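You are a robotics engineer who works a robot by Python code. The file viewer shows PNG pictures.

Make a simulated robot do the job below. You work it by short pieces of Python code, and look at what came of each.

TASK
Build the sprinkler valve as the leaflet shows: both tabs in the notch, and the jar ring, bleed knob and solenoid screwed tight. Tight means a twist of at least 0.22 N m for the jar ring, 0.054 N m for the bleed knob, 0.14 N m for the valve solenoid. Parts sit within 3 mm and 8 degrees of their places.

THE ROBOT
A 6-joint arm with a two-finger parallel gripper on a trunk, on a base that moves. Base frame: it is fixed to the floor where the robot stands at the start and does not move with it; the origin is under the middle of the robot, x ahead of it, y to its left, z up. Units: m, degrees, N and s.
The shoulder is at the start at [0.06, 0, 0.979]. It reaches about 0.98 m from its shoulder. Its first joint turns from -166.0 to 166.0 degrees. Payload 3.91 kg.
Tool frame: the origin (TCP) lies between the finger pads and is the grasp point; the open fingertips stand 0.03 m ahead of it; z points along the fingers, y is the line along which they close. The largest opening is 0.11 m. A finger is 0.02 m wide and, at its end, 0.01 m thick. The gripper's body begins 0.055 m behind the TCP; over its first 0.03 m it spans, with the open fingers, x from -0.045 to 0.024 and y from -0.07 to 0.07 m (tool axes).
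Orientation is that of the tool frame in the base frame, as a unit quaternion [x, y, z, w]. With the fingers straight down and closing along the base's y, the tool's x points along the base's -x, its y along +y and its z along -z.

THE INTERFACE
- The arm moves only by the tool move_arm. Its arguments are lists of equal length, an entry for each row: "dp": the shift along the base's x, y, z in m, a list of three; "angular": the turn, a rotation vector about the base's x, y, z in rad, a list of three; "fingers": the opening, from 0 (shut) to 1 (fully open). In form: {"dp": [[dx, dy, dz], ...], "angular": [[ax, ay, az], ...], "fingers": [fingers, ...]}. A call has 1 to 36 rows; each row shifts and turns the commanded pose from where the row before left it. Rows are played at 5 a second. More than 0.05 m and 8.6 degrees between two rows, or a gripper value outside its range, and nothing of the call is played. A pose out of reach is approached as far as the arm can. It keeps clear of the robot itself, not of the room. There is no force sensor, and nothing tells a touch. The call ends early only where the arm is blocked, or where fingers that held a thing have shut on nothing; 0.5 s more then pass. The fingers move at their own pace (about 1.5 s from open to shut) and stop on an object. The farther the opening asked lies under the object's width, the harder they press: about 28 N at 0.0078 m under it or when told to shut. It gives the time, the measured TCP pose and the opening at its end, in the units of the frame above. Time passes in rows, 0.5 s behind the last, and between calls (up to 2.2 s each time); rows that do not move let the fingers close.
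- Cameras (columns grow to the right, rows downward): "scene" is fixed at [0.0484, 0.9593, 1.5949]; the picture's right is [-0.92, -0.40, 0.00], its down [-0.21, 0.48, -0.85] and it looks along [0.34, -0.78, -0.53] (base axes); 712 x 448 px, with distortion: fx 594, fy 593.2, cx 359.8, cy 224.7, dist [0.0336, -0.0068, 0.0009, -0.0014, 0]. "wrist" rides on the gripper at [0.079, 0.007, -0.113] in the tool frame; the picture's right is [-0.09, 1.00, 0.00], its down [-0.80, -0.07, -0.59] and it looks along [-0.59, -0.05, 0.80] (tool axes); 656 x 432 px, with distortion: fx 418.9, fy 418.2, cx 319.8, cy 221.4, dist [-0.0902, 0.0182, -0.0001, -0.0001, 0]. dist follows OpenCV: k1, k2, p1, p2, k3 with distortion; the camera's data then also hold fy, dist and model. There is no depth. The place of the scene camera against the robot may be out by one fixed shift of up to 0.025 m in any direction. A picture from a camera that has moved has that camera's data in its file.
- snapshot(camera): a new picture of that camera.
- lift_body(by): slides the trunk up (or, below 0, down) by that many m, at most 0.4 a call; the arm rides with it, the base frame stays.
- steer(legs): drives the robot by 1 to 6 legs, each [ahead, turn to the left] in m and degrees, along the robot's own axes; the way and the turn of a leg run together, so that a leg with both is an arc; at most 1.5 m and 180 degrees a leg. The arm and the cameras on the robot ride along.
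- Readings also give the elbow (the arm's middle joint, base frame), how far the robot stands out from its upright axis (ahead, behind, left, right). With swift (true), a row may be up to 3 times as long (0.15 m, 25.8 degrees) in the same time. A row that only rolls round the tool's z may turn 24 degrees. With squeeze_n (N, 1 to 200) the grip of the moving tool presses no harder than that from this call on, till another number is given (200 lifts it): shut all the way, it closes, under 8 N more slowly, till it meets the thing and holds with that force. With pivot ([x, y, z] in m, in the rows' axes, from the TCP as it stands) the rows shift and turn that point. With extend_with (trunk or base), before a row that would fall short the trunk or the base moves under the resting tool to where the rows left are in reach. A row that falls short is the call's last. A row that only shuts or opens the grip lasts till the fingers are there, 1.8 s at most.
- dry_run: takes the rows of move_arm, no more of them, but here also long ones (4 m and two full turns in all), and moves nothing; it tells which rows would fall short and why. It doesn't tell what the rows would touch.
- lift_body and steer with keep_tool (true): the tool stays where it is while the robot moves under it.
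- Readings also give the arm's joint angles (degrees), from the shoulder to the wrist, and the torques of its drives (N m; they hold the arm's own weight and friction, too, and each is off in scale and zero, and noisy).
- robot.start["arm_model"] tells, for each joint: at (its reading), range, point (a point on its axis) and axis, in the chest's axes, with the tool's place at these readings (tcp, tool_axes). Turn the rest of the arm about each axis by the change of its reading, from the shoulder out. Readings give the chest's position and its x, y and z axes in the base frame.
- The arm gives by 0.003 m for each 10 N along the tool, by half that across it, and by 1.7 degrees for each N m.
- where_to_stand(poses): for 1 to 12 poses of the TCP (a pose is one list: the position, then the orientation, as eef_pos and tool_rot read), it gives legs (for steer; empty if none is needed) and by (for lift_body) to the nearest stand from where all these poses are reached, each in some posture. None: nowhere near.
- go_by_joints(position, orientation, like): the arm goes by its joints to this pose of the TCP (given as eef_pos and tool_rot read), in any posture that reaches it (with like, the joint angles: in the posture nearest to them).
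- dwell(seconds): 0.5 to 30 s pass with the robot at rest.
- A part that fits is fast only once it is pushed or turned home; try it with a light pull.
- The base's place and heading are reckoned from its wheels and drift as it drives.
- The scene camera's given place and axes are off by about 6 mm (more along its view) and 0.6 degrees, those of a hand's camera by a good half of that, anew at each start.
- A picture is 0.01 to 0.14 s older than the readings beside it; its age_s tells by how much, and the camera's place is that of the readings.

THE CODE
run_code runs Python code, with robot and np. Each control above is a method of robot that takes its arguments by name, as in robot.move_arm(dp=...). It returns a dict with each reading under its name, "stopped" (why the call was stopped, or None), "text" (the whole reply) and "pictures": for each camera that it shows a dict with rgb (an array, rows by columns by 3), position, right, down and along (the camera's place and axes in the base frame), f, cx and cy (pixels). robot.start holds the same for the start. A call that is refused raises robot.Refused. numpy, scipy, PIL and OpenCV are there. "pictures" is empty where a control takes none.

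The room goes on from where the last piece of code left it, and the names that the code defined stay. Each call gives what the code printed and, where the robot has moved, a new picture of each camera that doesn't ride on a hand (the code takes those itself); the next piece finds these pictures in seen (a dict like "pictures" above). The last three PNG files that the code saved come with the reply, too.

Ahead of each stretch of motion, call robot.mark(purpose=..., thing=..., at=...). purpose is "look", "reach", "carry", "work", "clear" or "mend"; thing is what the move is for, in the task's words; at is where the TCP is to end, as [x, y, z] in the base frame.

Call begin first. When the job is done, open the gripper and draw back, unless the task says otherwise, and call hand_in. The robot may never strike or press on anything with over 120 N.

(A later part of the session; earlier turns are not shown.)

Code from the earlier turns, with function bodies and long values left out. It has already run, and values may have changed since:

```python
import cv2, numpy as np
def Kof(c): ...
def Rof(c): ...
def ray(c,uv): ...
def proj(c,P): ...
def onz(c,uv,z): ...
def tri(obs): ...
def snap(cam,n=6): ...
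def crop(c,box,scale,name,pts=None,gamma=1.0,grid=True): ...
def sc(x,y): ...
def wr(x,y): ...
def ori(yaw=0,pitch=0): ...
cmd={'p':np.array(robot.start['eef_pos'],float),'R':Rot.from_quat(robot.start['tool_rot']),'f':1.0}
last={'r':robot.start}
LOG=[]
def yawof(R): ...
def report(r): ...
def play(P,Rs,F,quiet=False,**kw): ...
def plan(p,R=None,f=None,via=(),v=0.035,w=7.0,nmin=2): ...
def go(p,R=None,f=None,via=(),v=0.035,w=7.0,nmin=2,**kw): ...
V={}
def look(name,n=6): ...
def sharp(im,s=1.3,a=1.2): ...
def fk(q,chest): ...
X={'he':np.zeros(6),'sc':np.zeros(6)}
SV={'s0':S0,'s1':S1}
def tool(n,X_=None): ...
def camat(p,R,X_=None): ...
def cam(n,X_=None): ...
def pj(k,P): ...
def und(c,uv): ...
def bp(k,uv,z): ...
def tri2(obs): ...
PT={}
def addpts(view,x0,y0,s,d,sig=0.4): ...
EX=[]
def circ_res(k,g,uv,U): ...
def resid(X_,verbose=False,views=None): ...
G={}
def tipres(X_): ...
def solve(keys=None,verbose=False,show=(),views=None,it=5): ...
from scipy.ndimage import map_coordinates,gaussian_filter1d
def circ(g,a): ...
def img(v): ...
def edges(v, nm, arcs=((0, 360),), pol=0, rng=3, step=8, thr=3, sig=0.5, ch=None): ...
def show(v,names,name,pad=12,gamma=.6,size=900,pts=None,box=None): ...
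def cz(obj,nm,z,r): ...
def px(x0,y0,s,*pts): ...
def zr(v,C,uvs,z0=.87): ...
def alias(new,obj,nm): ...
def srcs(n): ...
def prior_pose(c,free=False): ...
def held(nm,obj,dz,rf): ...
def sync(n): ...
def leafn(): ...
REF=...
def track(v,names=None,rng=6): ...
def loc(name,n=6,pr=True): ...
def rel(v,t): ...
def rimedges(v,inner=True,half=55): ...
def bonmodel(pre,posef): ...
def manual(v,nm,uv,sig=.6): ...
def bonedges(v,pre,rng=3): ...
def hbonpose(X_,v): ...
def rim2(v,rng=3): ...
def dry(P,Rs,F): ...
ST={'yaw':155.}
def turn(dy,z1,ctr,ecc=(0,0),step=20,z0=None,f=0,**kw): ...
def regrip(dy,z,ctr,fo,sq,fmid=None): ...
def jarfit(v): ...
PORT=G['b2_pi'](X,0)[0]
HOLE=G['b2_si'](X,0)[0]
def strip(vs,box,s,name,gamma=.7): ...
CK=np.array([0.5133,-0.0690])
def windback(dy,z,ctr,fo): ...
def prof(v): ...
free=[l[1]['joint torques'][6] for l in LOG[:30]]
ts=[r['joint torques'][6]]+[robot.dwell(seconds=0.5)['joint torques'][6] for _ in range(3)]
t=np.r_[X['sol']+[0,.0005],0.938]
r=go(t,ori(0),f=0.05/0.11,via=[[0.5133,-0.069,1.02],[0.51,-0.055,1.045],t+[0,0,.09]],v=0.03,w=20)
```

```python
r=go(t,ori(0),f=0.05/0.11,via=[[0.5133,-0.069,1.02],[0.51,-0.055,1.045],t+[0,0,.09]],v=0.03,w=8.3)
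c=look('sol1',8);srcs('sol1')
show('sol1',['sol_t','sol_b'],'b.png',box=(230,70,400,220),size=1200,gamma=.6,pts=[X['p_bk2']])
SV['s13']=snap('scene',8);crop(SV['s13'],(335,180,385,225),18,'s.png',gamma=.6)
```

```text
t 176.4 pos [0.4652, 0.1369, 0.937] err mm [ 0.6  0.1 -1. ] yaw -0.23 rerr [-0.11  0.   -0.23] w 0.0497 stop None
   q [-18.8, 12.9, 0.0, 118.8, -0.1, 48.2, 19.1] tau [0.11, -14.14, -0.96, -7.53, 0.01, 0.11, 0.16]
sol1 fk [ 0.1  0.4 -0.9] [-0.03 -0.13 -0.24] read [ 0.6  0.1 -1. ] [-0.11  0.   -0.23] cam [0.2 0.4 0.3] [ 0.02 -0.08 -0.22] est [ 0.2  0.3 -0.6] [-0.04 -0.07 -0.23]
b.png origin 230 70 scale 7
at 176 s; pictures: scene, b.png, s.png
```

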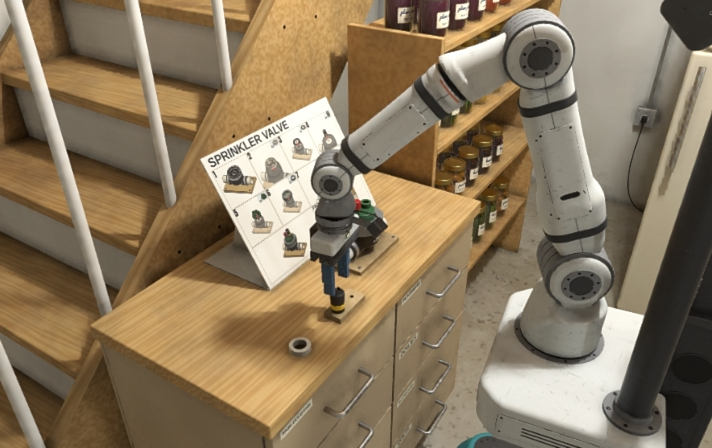

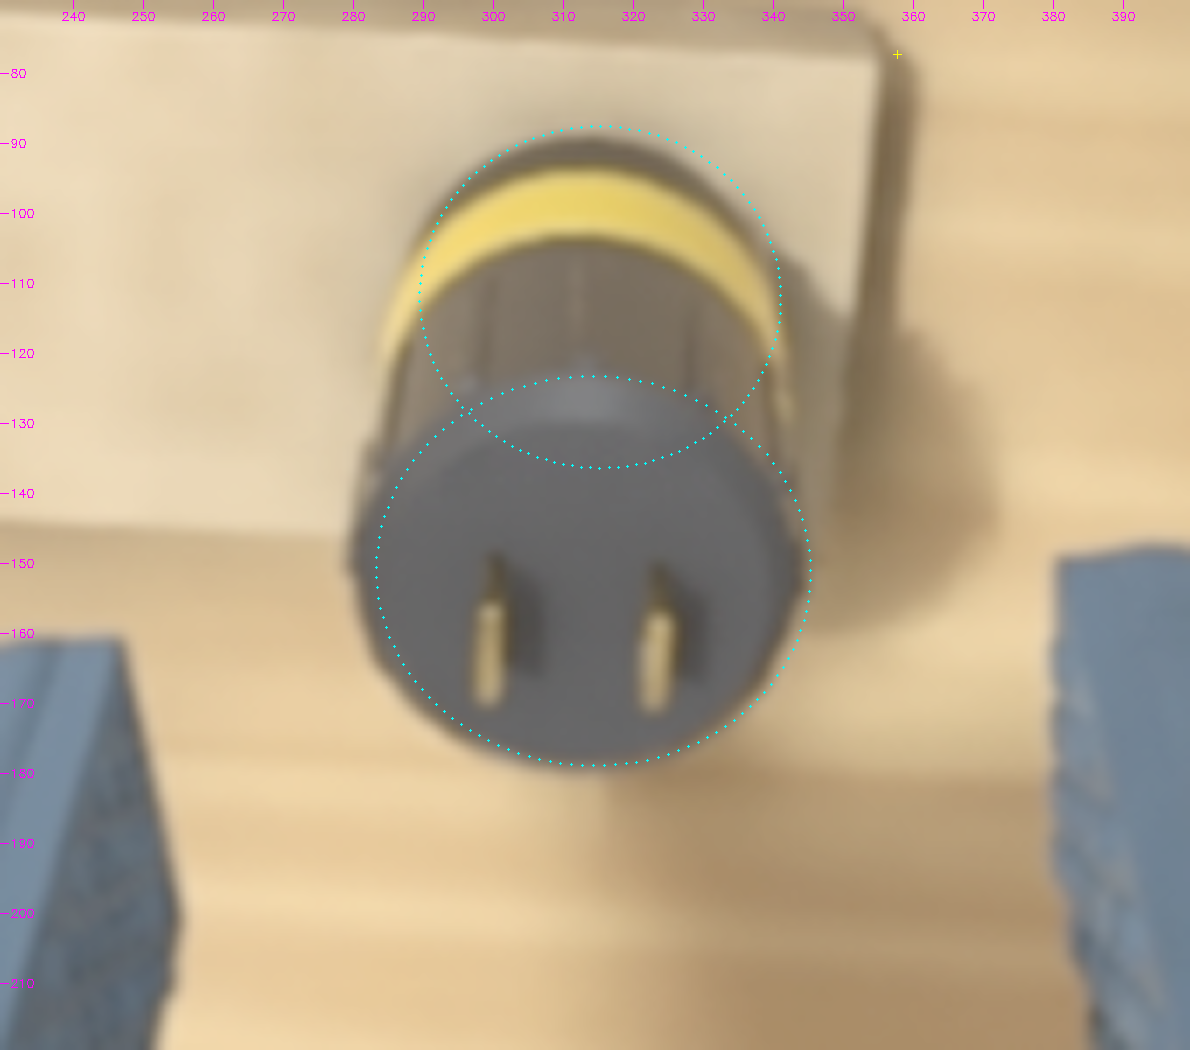

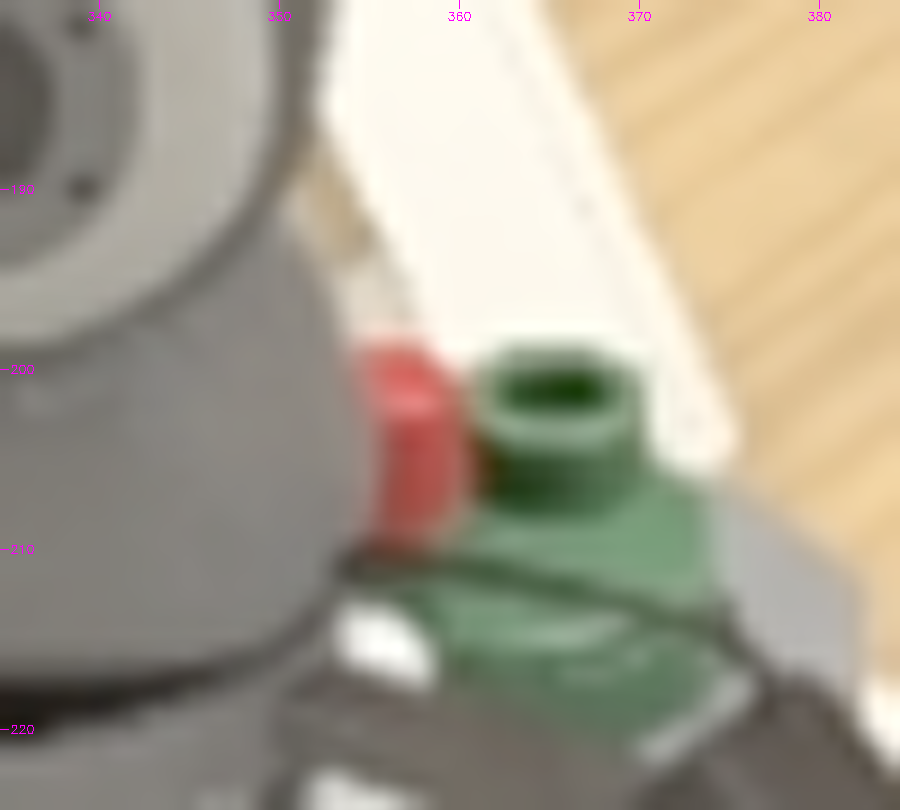

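```python
addpts('sol1',230,70,7,dict(stop=(578,574),bk2=(879,60)),.4)
solve(['v_sol1','v_kn1','p_stop','p_bk2'],show='all')
X['sol']=bp(cam('sol1'),px(230,70,7,(578,574)),X['p_stop'][2])[:2];X['sol_t']=np.array([X['p_stop'][2],.0138])
r=go(rel('sol1',np.r_[X['sol'],0.895]),f=0.04/0.11,v=0.014)
c=look('sol2',6);srcs('sol2')
p,R=tool('sol2');print(p,X['sol'],pj(cam('sol2'),p+R.apply([0,0,p[2]-X['p_stop'][2]])))
show('sol2',['sol_t','sol_b'],'b.png',box=(240,100,400,260),size=1200,gamma=.6,pts=[X['p_bk2']])
```

```text
v_sol1 [ 0.24  0.66  0.13  0.01 -0.    0.  ] +- [0.29 0.32 0.42 0.07 0.07 0.07]
v_kn1 [ 0.38  0.17 -0.12 -0.01  0.01 -0.03] +- [0.13 0.17 0.32 0.07 0.06 0.06]
p_stop [464.53 136.1  887.1 ] +- [0.2  0.29 0.39]
p_bk2 [448.72 158.74 841.23] +- [0.57 0.35 1.44]
chi2 1650.7 2455
t 177.8 pos [0.4635, 0.135, 0.8943] err mm [-0.5 -0.  -1.2] yaw -0.23 rerr [-0.11  0.   -0.23] w 0.0396 stop None
   q [-18.6, 16.7, 0.0, 121.5, -0.1, 41.8, 18.9] tau [0.47, -15.3, -0.92, -6.64, 0.11, 0.09, 0.08]
sol2 fk [-0.6  0.1 -0.3] [-0.06 -0.03 -0.23] read [-0.5 -0.  -1.2] [-0.11  0.   -0.23] cam [0.7 0.9 1.6] [-0.04 -0.05 -0.21] est [-0.3  0.2 -0.1] [-0.07 -0.03 -0.22]
[0.4638 0.1353 0.8955] [0.4645 0.136 ] [[315.4016 207.1503]]
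b.png origin 240 100 scale 7
at 178 s; pictures: scene, b.png
```

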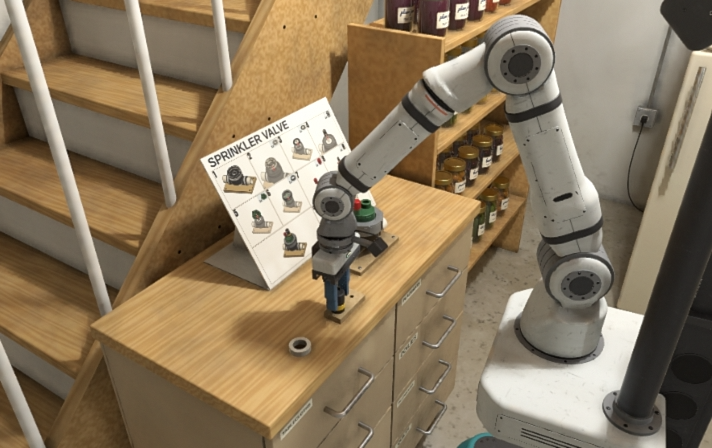

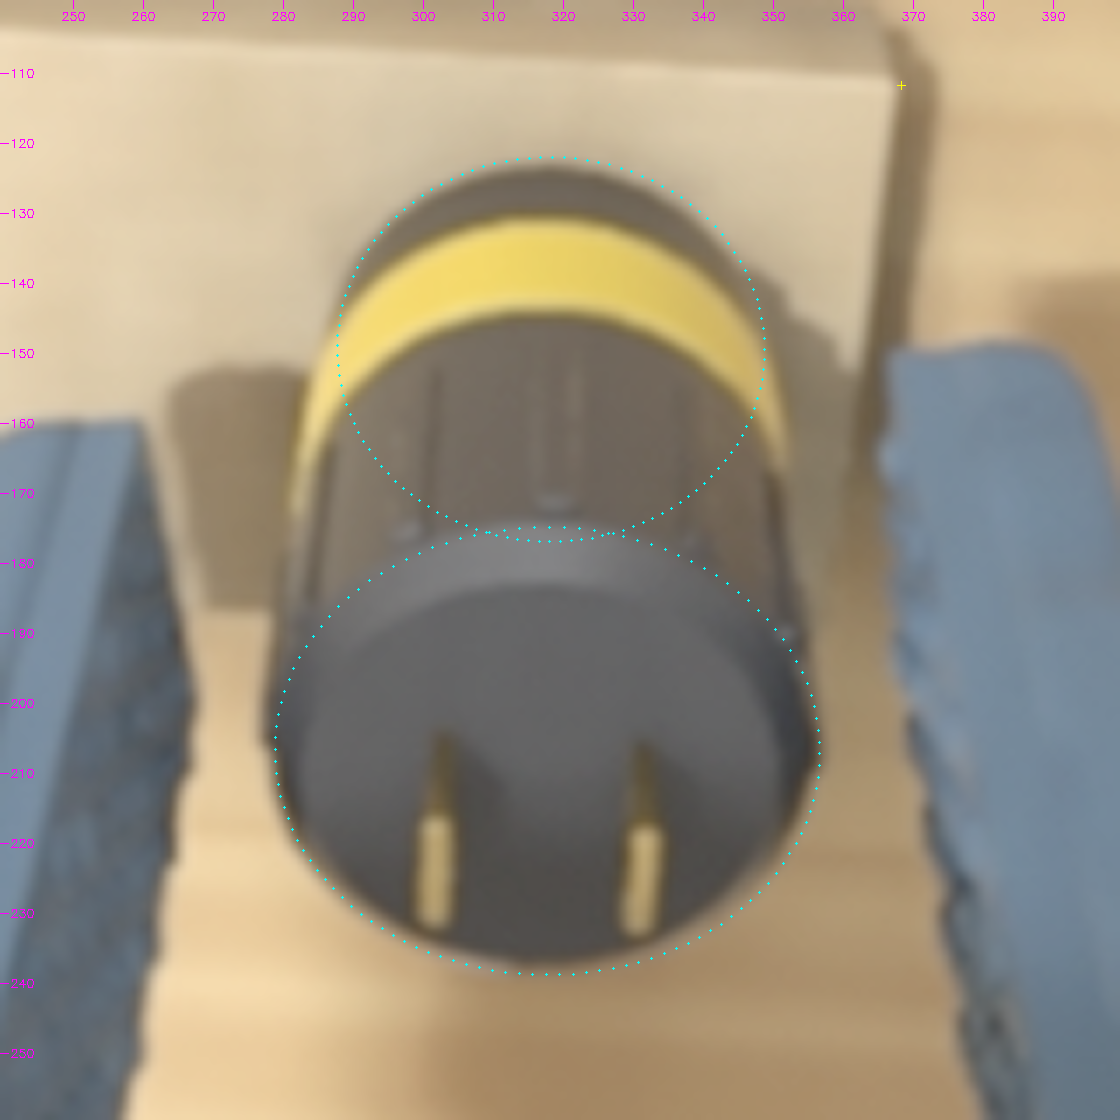

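```python
p=cmd['p']+[0,0.0003,0]
r=play([p,p],[cmd['R']]*2,[0.033/0.11,0],squeeze_n=20)
c=look('sol3',4);srcs('sol3')
assert 0.023<r['width']<0.030
robot.mark(purpose='carry',thing='valve solenoid',at=[0.5081,-0.1042,1.012])
r=go(cmd['p']+[0,0,0.03],v=0.014)
c=look('sol4',4);SV['s14']=snap('scene',6)
t=np.r_[HOLE[:2]+[-.0001,.0008],1.055]
r=go(t,ori(155),via=[[0.464,0.135,1.04],[0.48,0.0,1.075],t+[0,0,.02]],v=0.03,w=8.3);ST['yaw']=155.
c=loc('sol5',8)
show('sol5',['b2_so','b2_si'],'b.png',box=(200,60,400,250),size=1200,gamma=.7)
crop(SV['s14'],(315,268,367,316),18,'s.png',pj(cam('s14'),[tool('sol4')[0]-[0,0,t_] for t_ in(.053,.058,.063,.068)]),gamma=.6)
strip(['sol3','sol4'],(265,80,370,245),6,'a.png')
```

```text
t 178.7 pos [0.4645, 0.135, 0.8949] err mm [ 0.5 -0.3 -0.6] yaw -0.23 rerr [-0.11  0.   -0.23] w 0.0269 stop None
   q [-18.6, 16.8, 0.0, 121.4, -0.1, 41.9, 18.9] tau [0.73, -15.07, -0.92, -6.71, 0.11, 0.09, 0.08]
sol3 fk [-0.4 -0.1 -0.6] [-0.09  0.07 -0.23] read [ 0.5 -0.3 -0.6] [-0.11  0.   -0.23] cam [0.5 1.1 1.5] [-0.05 -0.01 -0.2 ] est [ 0.1  0.1 -0. ] [-0.08  0.02 -0.22]
t 179.8 pos [0.4625, 0.1355, 0.926] err mm [-1.5  0.2  0.5] yaw -0.23 rerr [-0.11  0.   -0.23] w 0.0269 stop None
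   q [-18.6, 13.6, 0.0, 120.0, -0.1, 46.4, 18.9] tau [0.57, -14.58, -0.93, -7.29, 0.03, 0.2, 0.09]
t 185.3 pos [0.5086, -0.1039, 1.0551] err mm [ 0.6 -0.5  0.1] yaw 155.29 rerr [-0.45  0.1   0.29] w 0.0269 stop None
   q [12.8, 9.6, 0.0, 102.9, -0.3, 67.4, -167.8] tau [0.07, -13.95, -0.88, -8.54, 0.06, 0.02, 0.13]
track sol5 [('sB', [1.2, -0.8], 0.98), ('boss', [0.0, 0.2], 0.86)]
chi2 116.3 339
sol5 fk [ 0.6 -0.1 -0. ] [-0.29 -0.05  0.11] read [ 0.6 -0.5  0.1] [-0.45  0.1   0.29] cam [ 0.8 -2.3  1. ] [-0.33  0.04  0.17] est [ 0.6 -0.7 -0. ] [-0.26  0.05  0.15]
tool [ 0.5086 -0.1042  1.055 ] yaw 155.15
b.png origin 200 60 scale 6
at 185 s; pictures: scene, b.png, s.png, a.png
```

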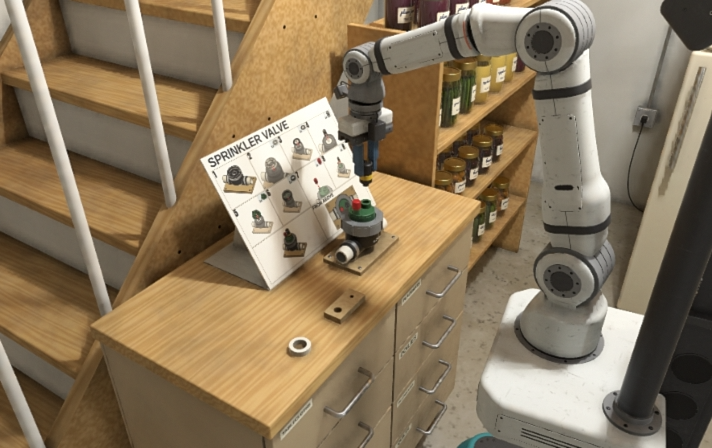

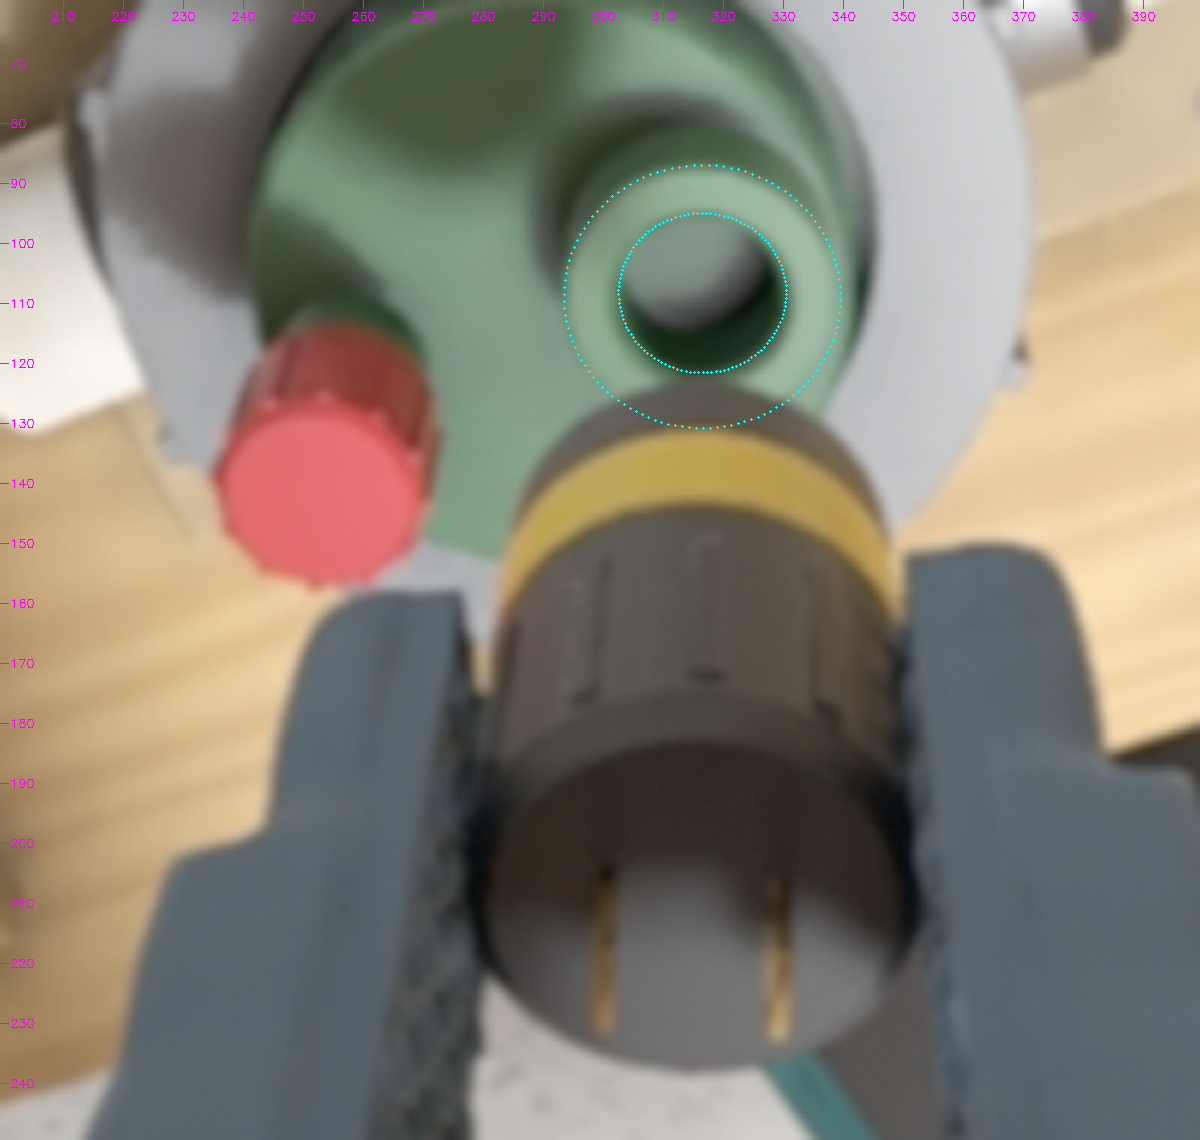

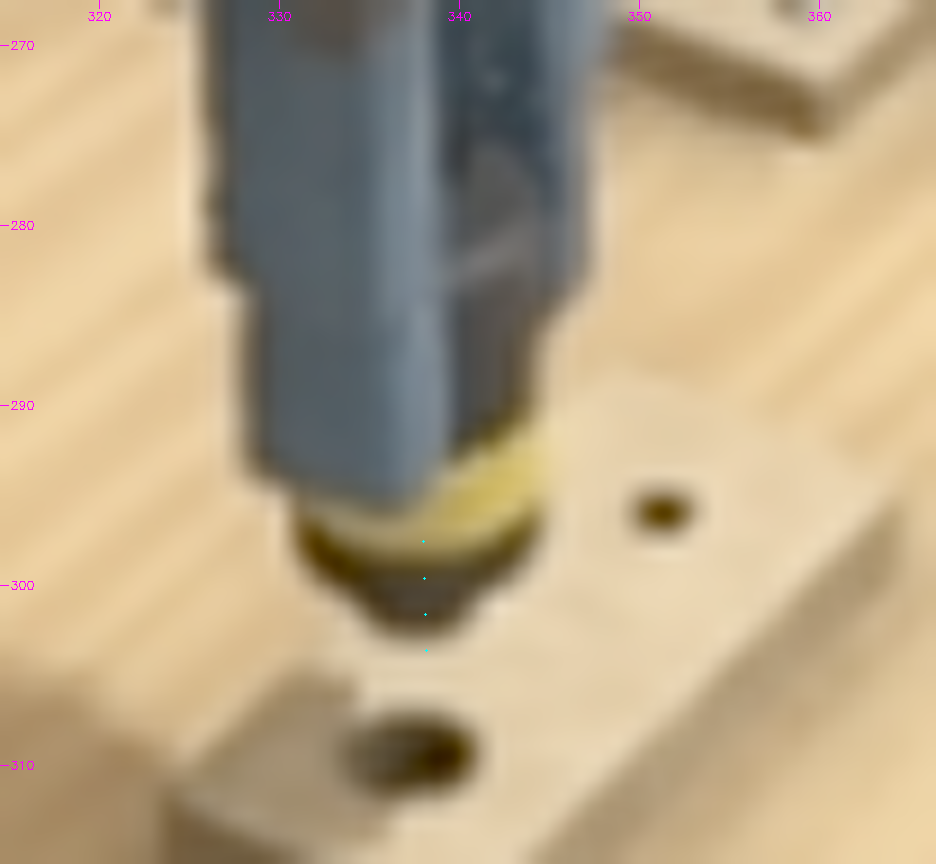

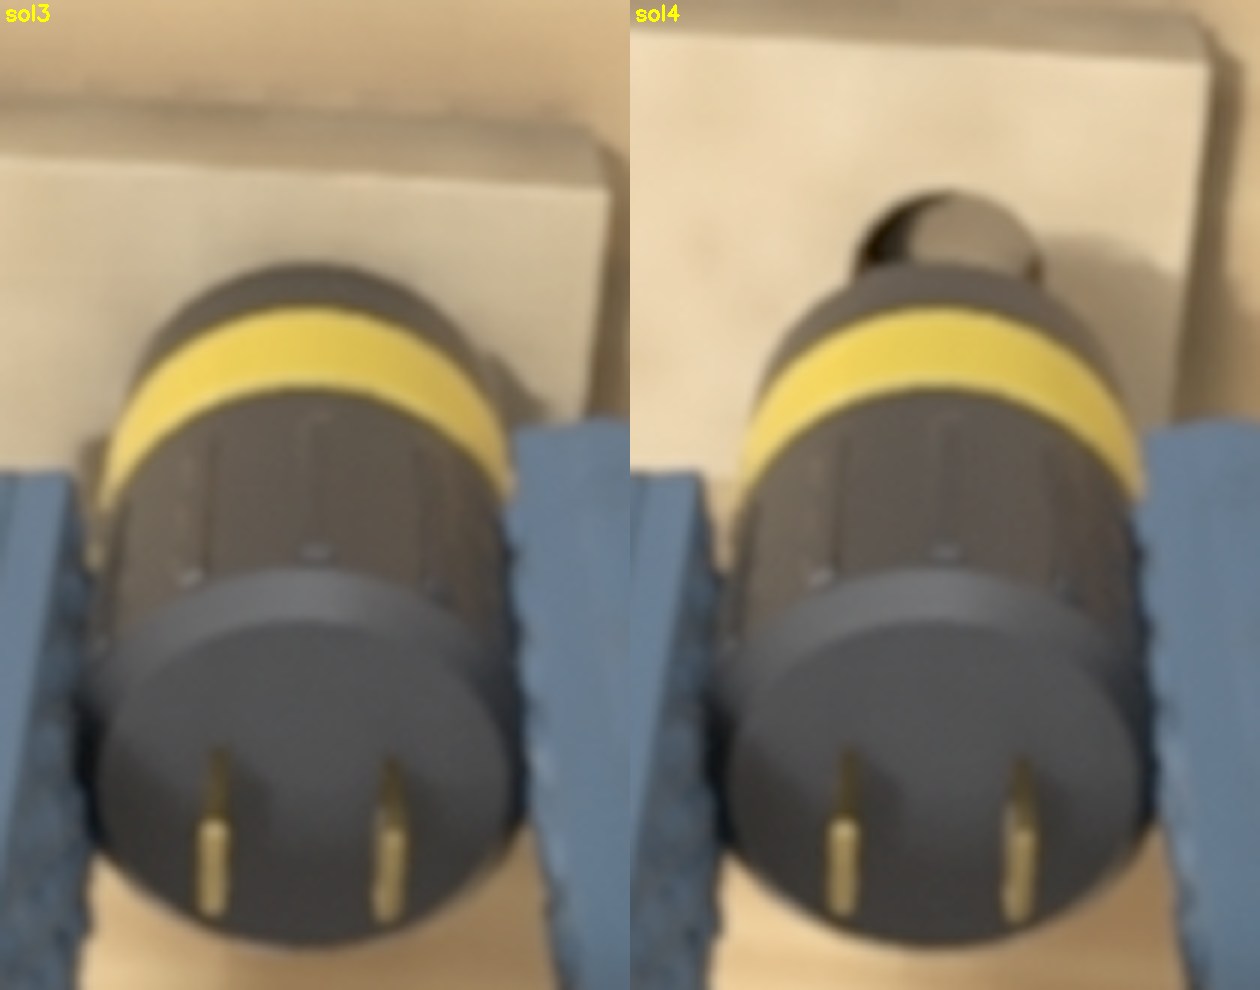

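```python
print(edges('sol5','b2_si',((-150,100),),pol=1,rng=2.5,step=15,thr=1,sig=1));solve(['v_sol5'],views=['sol5'])
p,R=tool('sol5');k=cam('sol5');hz=tool('sol3')[0][2]-0.8418
Pb=R.inv().apply(bp(k,[[317,123.0]],p[2]-hz)-p)-[.0137,0,0];Pt=R.inv().apply(bp(k,[[315.3,212.3]],p[2]-hz+.047)-p);print(hz,Pb,Pt)
X['hsol']=np.array([-.0008,0,.0625]);held('hsol_tip','hsol',0,.007);held('hsol_b','hsol',hz-.0625,.0137)
d=HOLE[:2]-G['hsol_tip'](X,'sol5')[0][:2];print(d)
X['p_knob']=bp(k,px(200,60,6,(321,497)),0.9695);PT['knob']={'sol5':(px(200,60,6,(321,497))[0],.3)};REF['knob']=('sol5','z',.0105);REF.pop('boss');print(X['p_knob'],PORT)
EX.append(lambda X_:(X_['p_knob'][2]-.9695)/1e-3)
r=go(cmd['p']+np.r_[d*.6,-0.036],via=[cmd['p']+np.r_[d*.6,-0.006]],v=0.012)
c=loc('sol6',6);print(G['hsol_tip'](X,'sol6')[0],HOLE)
show('sol6',['b2_so','b2_dt','b2_si','hsol_b','hsol_tip'],'b.png',box=(200,60,400,250),size=1200,gamma=.7,pts=[X['p_knob']])
```

```text
17
chi2 130.7 356
0.05366381919611507 [-0.0014  0.0015  0.0537] [-0.001  -0.0001  0.0067]
[ 0.0005 -0.0001]
[ 0.5148 -0.0699  0.9695] [ 0.5136 -0.0698  0.952 ]
t 186.7 pos [0.5087, -0.1046, 1.0186] err mm [ 0.4 -1.1 -0.4] yaw 155.04 rerr [-0.36 -0.04  0.04] w 0.0267 stop None
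   q [12.9, 11.4, 0.0, 106.6, -0.3, 62.0, -167.8] tau [0.11, -14.25, -0.85, -8.48, 0.02, 0.08, 0.15]
track sol6 [('sB', [0.8, -1.2], 0.99)]
chi2 110.2 344
sol6 fk [ 0.1 -0.7 -1.1] [-0.26  0.05  0.04] read [ 0.4 -1.1 -0.4] [-0.36 -0.04  0.04] cam [-0.1 -1.8 -0.9] [-0.35  0.1   0.04] est [-0.1 -0.5 -0.8] [-0.29  0.06  0.02]
tool [ 0.5081 -0.104   1.0182] yaw 155.02
[ 0.5073 -0.104   0.9557] [ 0.5081 -0.1042  0.9518]
b.png origin 200 60 scale 6
at 187 s; pictures: scene, b.png
```

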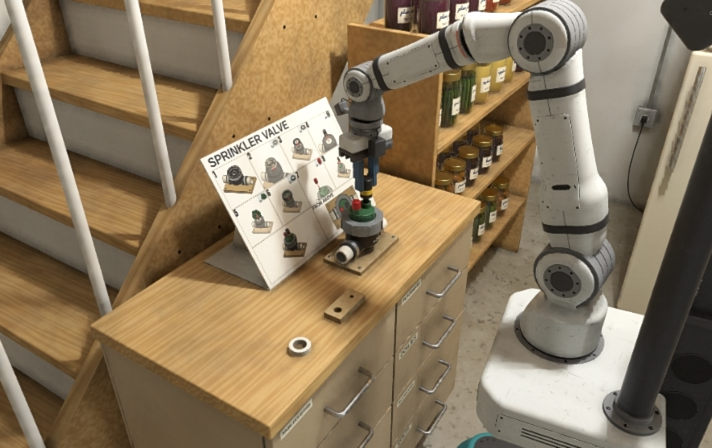

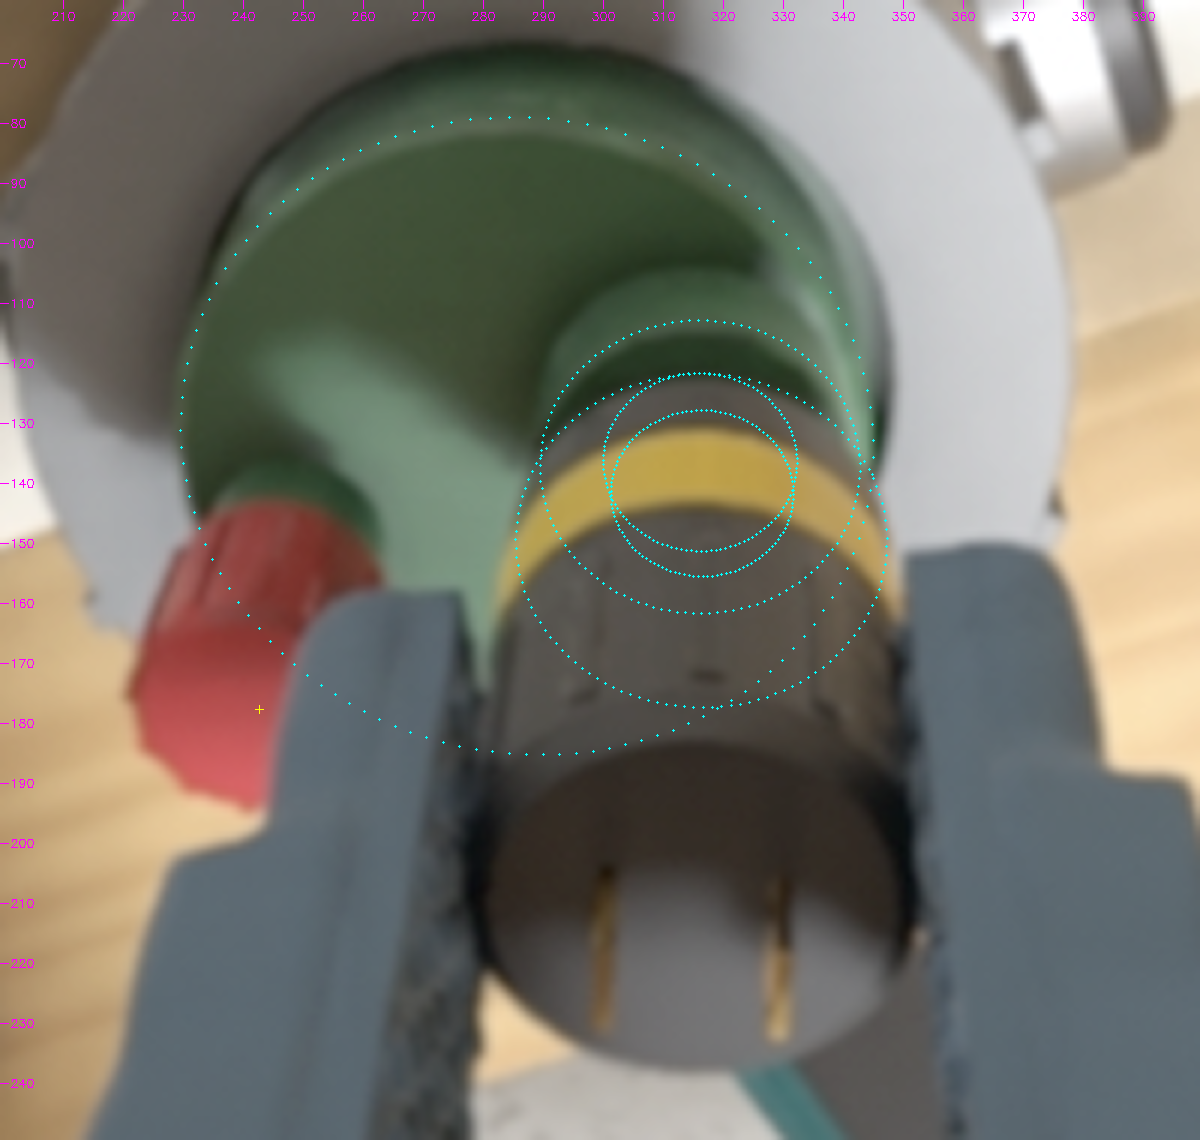

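```python
X['hsol'][0]=-.0011
p=cmd['p'].copy()
r=play([p+[.0007,-.0002,-.001],p+[.0007,-.0002,-.004],p+[.0007,-.0002,-.007],p+[.0007,-.0002,-.009]],[cmd['R']]*4,[0]*4)
c=loc('sol7',6);print(G['hsol_tip'](X,'sol7')[0],HOLE,cmd['p'])
show('sol7',['b2_so','b2_dt','hsol_b'],'b.png',box=(200,60,400,250),size=1200,gamma=.7,pts=[X['p_knob']])
SV['s15']=snap('scene',8);crop(SV['s15'],(340,175,390,220),18,'s.png',gamma=.6)
```

```text
t 187.8 pos [0.5096, -0.103, 1.0095] err mm [ 0.6  0.7 -0.5] yaw 155.07 rerr [-0.22  0.05  0.07] w 0.0265 stop None
   q [12.9, 11.9, 0.0, 107.3, -0.2, 60.8, -167.9] tau [0.43, -14.16, -0.76, -7.84, 0.06, 0.14, 0.12]
track sol7 [('sB', [0.0, -0.2], 0.99)]
chi2 109.9 350
sol7 fk [-0.4 -0.3 -0.2] [-0.17  0.03  0.09] read [ 0.6  0.7 -0.5] [-0.22  0.05  0.07] cam [-1.1 -0.9  1.5] [-0.26  0.07 -0.03] est [-0.3 -0.1  0.2] [-0.21  0.05  0.04]
tool [ 0.5086 -0.1039  1.0102] yaw 155.04
[ 0.5076 -0.1036  0.9477] [ 0.5081 -0.1042  0.9518] [ 0.509  -0.1037  1.01  ]
b.png origin 200 60 scale 6
at 188 s; pictures: scene, b.png, s.png
```

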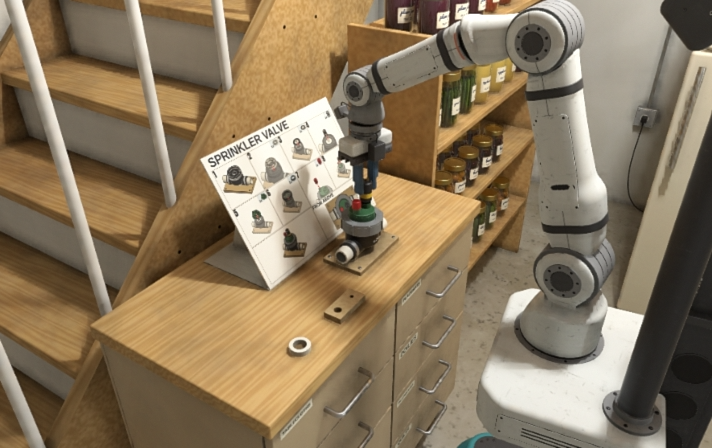

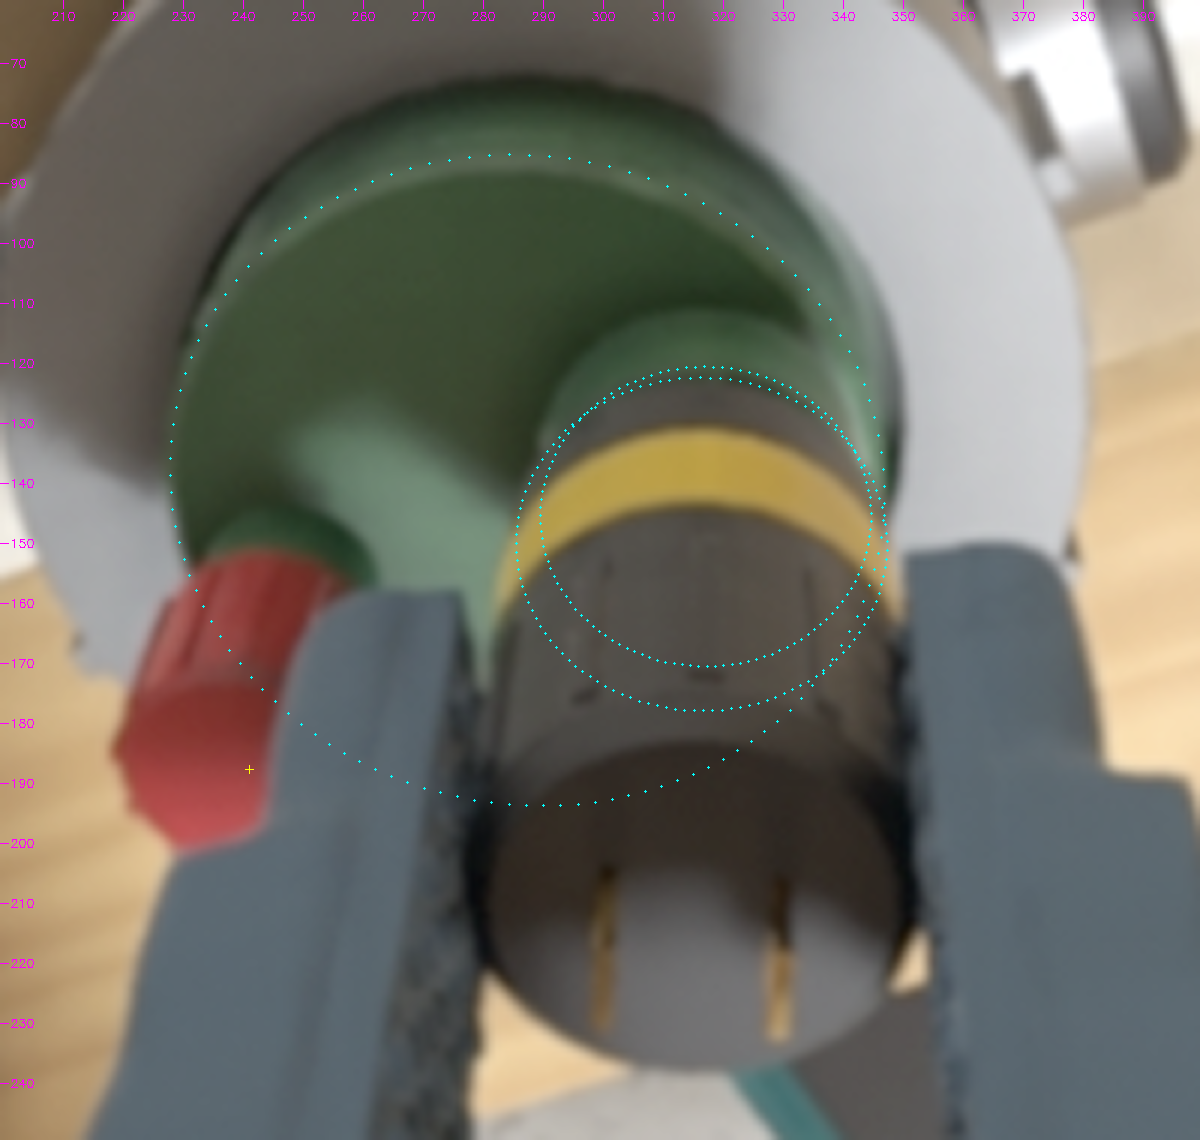

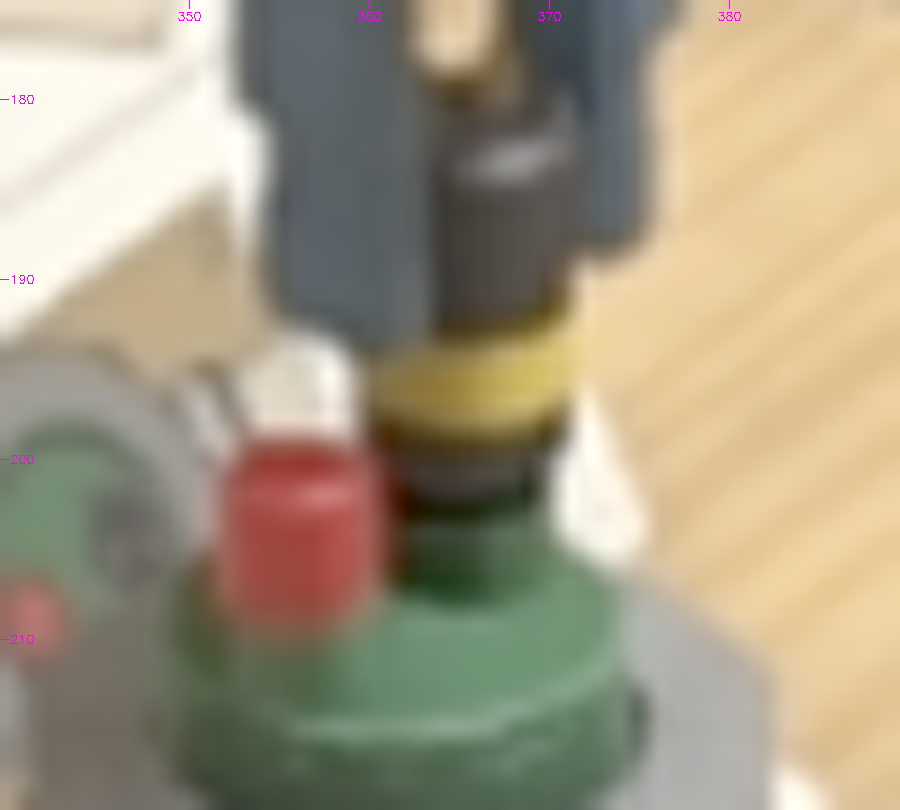

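```python
robot.mark(purpose='work',thing='valve solenoid',at=[0.5081,-0.1042,1.006])
CS=np.array([0.5081,-0.1036])
def prof2(v):
    im=V[v]['rgb'].astype(float);s=im[:,311:323].mean(1);y=np.arange(95,160,.05)
    f=lambda a:gaussian_filter1d(np.interp(y,np.arange(len(a)),a),14,order=1)
    dr=f(s[:,0]-s[:,2]);m=(y>120)&(y<142);yk=y[m][dr[m].argmax()]
    dg=f(s[:,1]);m=(y>yk-23)&(y<yk-12);yb=y[m][np.abs(dg[m]).argmax()]
    c=V[v];print(v,'band %.2f base %.2f gap %.2f  z fk %.1f prior %.1f'%(yk,yb,yk-yb,fk(c['q'],c['chest'])[0][2]*1e3,prior_pose(c)[0][2]*1e3))
vs=['sol7']
for i,(da,z) in enumerate([(112,1.0078),(224,1.0071)]):
    r=turn(-da,z,CS,(-.0011,0),step=20,z0=1.0085 if i==0 else None)
    c=look('sol8_%d'%i,4);vs.append('sol8_%d'%i)
    if r['joint torques'][6]>.25 or r['stopped']: break
for v in vs:prof2(v)
strip(vs,(265,95,370,245),5,'a.png')
```

```text
t 189.4 pos [0.5078, -0.1042, 1.0103] err mm [0.5 0.2 2.5] yaw 42.71 rerr [-0.06 -0.15 -0.29] w 0.0266 stop None
   q [13.1, 11.7, 0.0, 107.6, -0.1, 60.5, -55.7] tau [0.2, -12.71, -0.89, -7.38, -0.01, 0.1, 0.15]
t 192.1 pos [0.5096, -0.1035, 1.0084] err mm [0.4 0.1 1.3] yaw 178.62 rerr [ 0.11 -0.   -0.38] w 0.0266 stop None
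   q [13.1, 12.0, 0.0, 107.4, 0.2, 60.6, 168.2] tau [0.22, -12.13, -0.96, -6.34, 0.0, 0.09, 0.16]
sol7 band 131.45 base 111.35 gap 20.10  z fk 1009.8 prior 1010.1
sol8_0 band 131.40 base 108.40 gap 23.00  z fk 1009.5 prior 1009.8
sol8_1 band 131.40 base 112.60 gap 18.80  z fk 1008.4 prior 1008.5
at 192 s; pictures: scene, a.png
```

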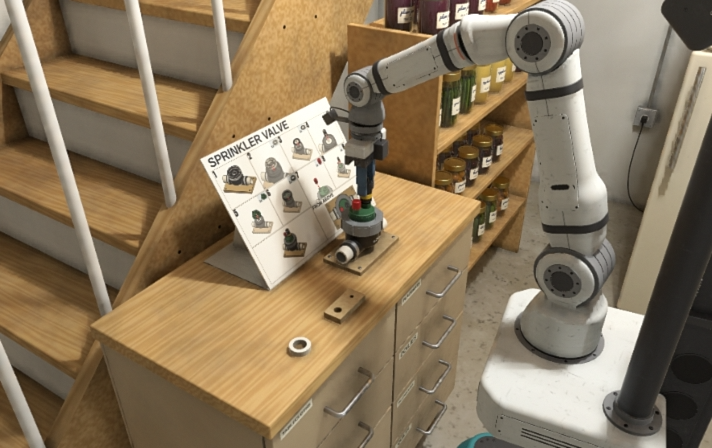

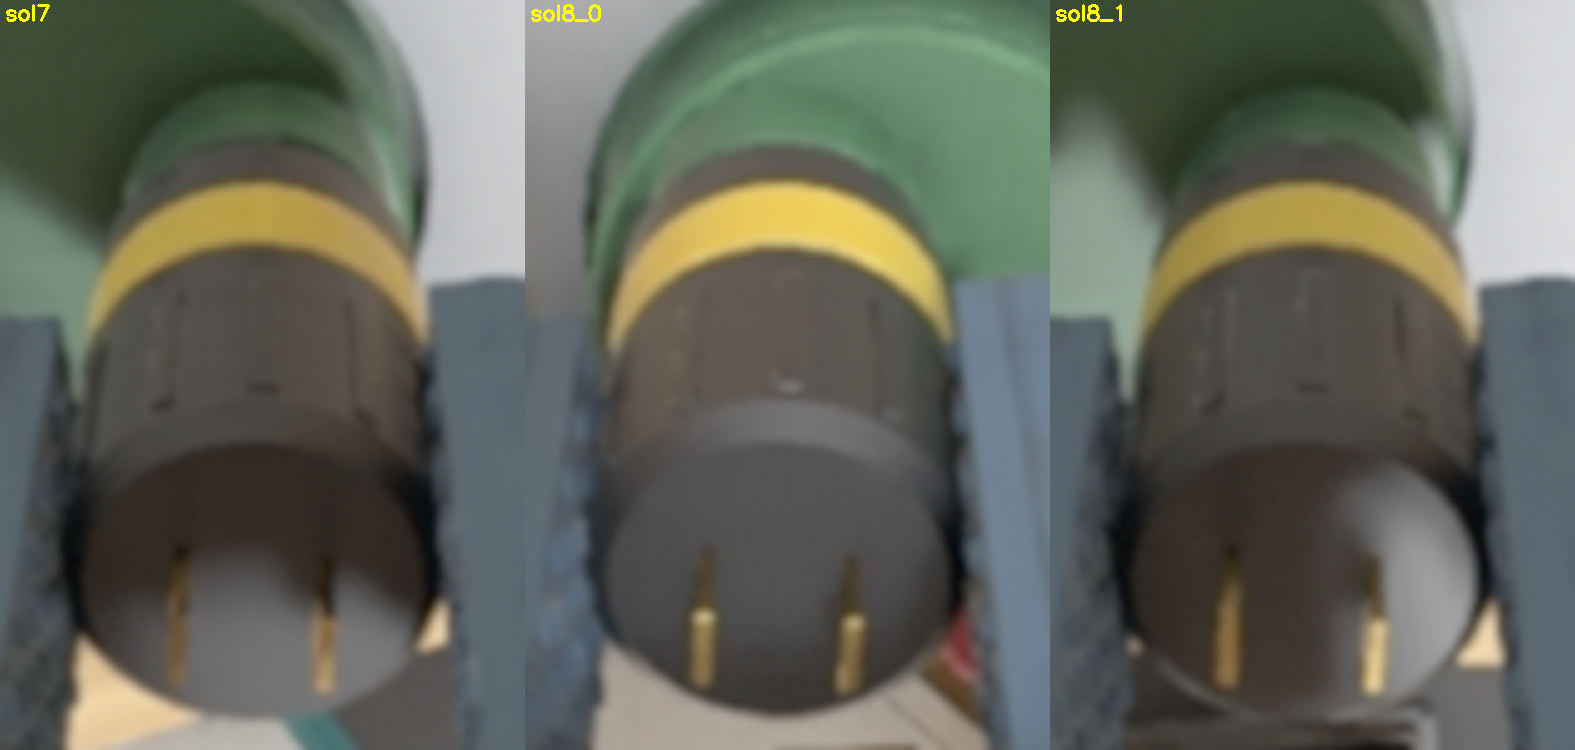

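```python
vs=[];done=False
for s,z in enumerate((1.0089,1.0075)):
    play([np.r_[cmd['p'][:2],z]],[cmd['R']],[0.037/0.11],quiet=True)
    assert last['r']['width']>0.032
    r=windback(330,z,CS,0.037/0.11)
    r=play([cmd['p']],[cmd['R']],[0],squeeze_n=20,quiet=True)
    look('sol9_%d'%s,3);vs.append('sol9_%d'%s);tot=0
    for i,da in enumerate([165,165] if s==0 else [110,110,110]):
        tot+=da
        r=turn(-da,z-0.0003-0.0015*tot/360,CS,step=21)
        look('sol10_%d%d'%(s,i),3);vs.append('sol10_%d%d'%(s,i))
        if r['joint torques'][6]>.22 or r['stopped']: done=True;break
    if done:break
for v in vs:prof2(v)
strip(vs[:3],(265,95,370,245),4,'a.png')
if len(vs)>3:strip(vs[3:],(265,95,370,245),4,'b.png')
```

```text
t 196.4 pos [0.5082, -0.1039, 1.009] err mm [ 0.1 -0.3  0.1] yaw 149.15 rerr [0.03 0.11 0.15] w 0.0369 stop None
   q [13.0, 11.9, 0.0, 107.5, -0.1, 60.8, -162.2] tau [0.37, -15.01, -0.8, -8.02, 0.09, -0.02, 0.14]
t 200.0 pos [0.509, -0.1022, 1.0081] err mm [0.9 1.4 0.2] yaw -16.10 rerr [ 0.08 -0.24 -0.1 ] w 0.0271 stop None
   q [13.1, 11.9, 0.0, 107.7, 0.1, 60.3, 3.0] tau [0.47, -14.14, -0.95, -8.08, 0.21, 0.06, 0.11]
t 202.1 pos [0.5094, -0.1042, 1.0066] err mm [ 1.3 -0.6 -0.6] yaw 178.85 rerr [-0.11  0.23 -0.15] w 0.0271 stop None
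   q [13.0, 12.1, 0.0, 107.6, -0.1, 60.5, 168.2] tau [0.32, -13.7, -0.86, -8.1, 0.12, 0.06, 0.18]
t 206.3 pos [0.5074, -0.1031, 1.0064] err mm [-0.7  0.5 -1.1] yaw 149.26 rerr [ 0.11 -0.03  0.26] w 0.0368 stop None
   q [13.1, 12.0, 0.0, 107.7, 0.2, 60.4, -162.4] tau [0.66, -14.72, -0.9, -8.05, 0.12, 0.03, 0.14]
t 208.8 pos [0.5082, -0.1026, 1.0081] err mm [0.1 1.  1.4] yaw 38.68 rerr [-0.14 -0.29 -0.32] w 0.0265 stop None
   q [13.0, 11.8, 0.0, 107.9, -0.1, 60.0, -51.6] tau [-0.02, -12.62, -0.83, -6.85, 0.4, 0.5, 0.19]
t 210.4 pos [0.5078, -0.103, 1.0077] err mm [-0.3  0.6  1.4] yaw -71.36 rerr [-0.07 -0.09 -0.36] w 0.0265 stop None
   q [13.0, 11.9, 0.0, 107.8, -0.1, 60.2, 58.3] tau [-0.61, -13.04, -0.78, -6.87, 0.68, 0.36, 0.19]
t 212.0 pos [0.5079, -0.105, 1.006] err mm [-0.2 -1.4  0.2] yaw 178.74 rerr [ 0.23 -0.   -0.26] w 0.0265 stop None
   q [13.1, 12.0, 0.0, 107.7, 0.2, 60.3, 168.0] tau [0.25, -13.14, -0.87, -6.88, 0.01, 0.13, 0.17]
sol9_0 band 130.05 base 110.95 gap 19.10  z fk 1007.7 prior 1008.3
sol10_00 band 129.95 base 111.50 gap 18.45  z fk 1007.3 prior 1007.8
sol10_01 band 130.00 base 112.35 gap 17.65  z fk 1006.3 prior 1006.8
sol9_1 band 128.65 base 110.80 gap 17.85  z fk 1007.3 prior 1008.7
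sol10_10 band 128.60 base 106.25 gap 22.35  z fk 1006.9 prior 1007.8
sol10_11 band 128.60 base 111.90 gap 16.70  z fk 1006.7 prior 1007.4
sol10_12 band 128.60 base 112.35 gap 16.25  z fk 1006.6 prior 1006.6
at 212 s; pictures: scene, a.png, b.png
```

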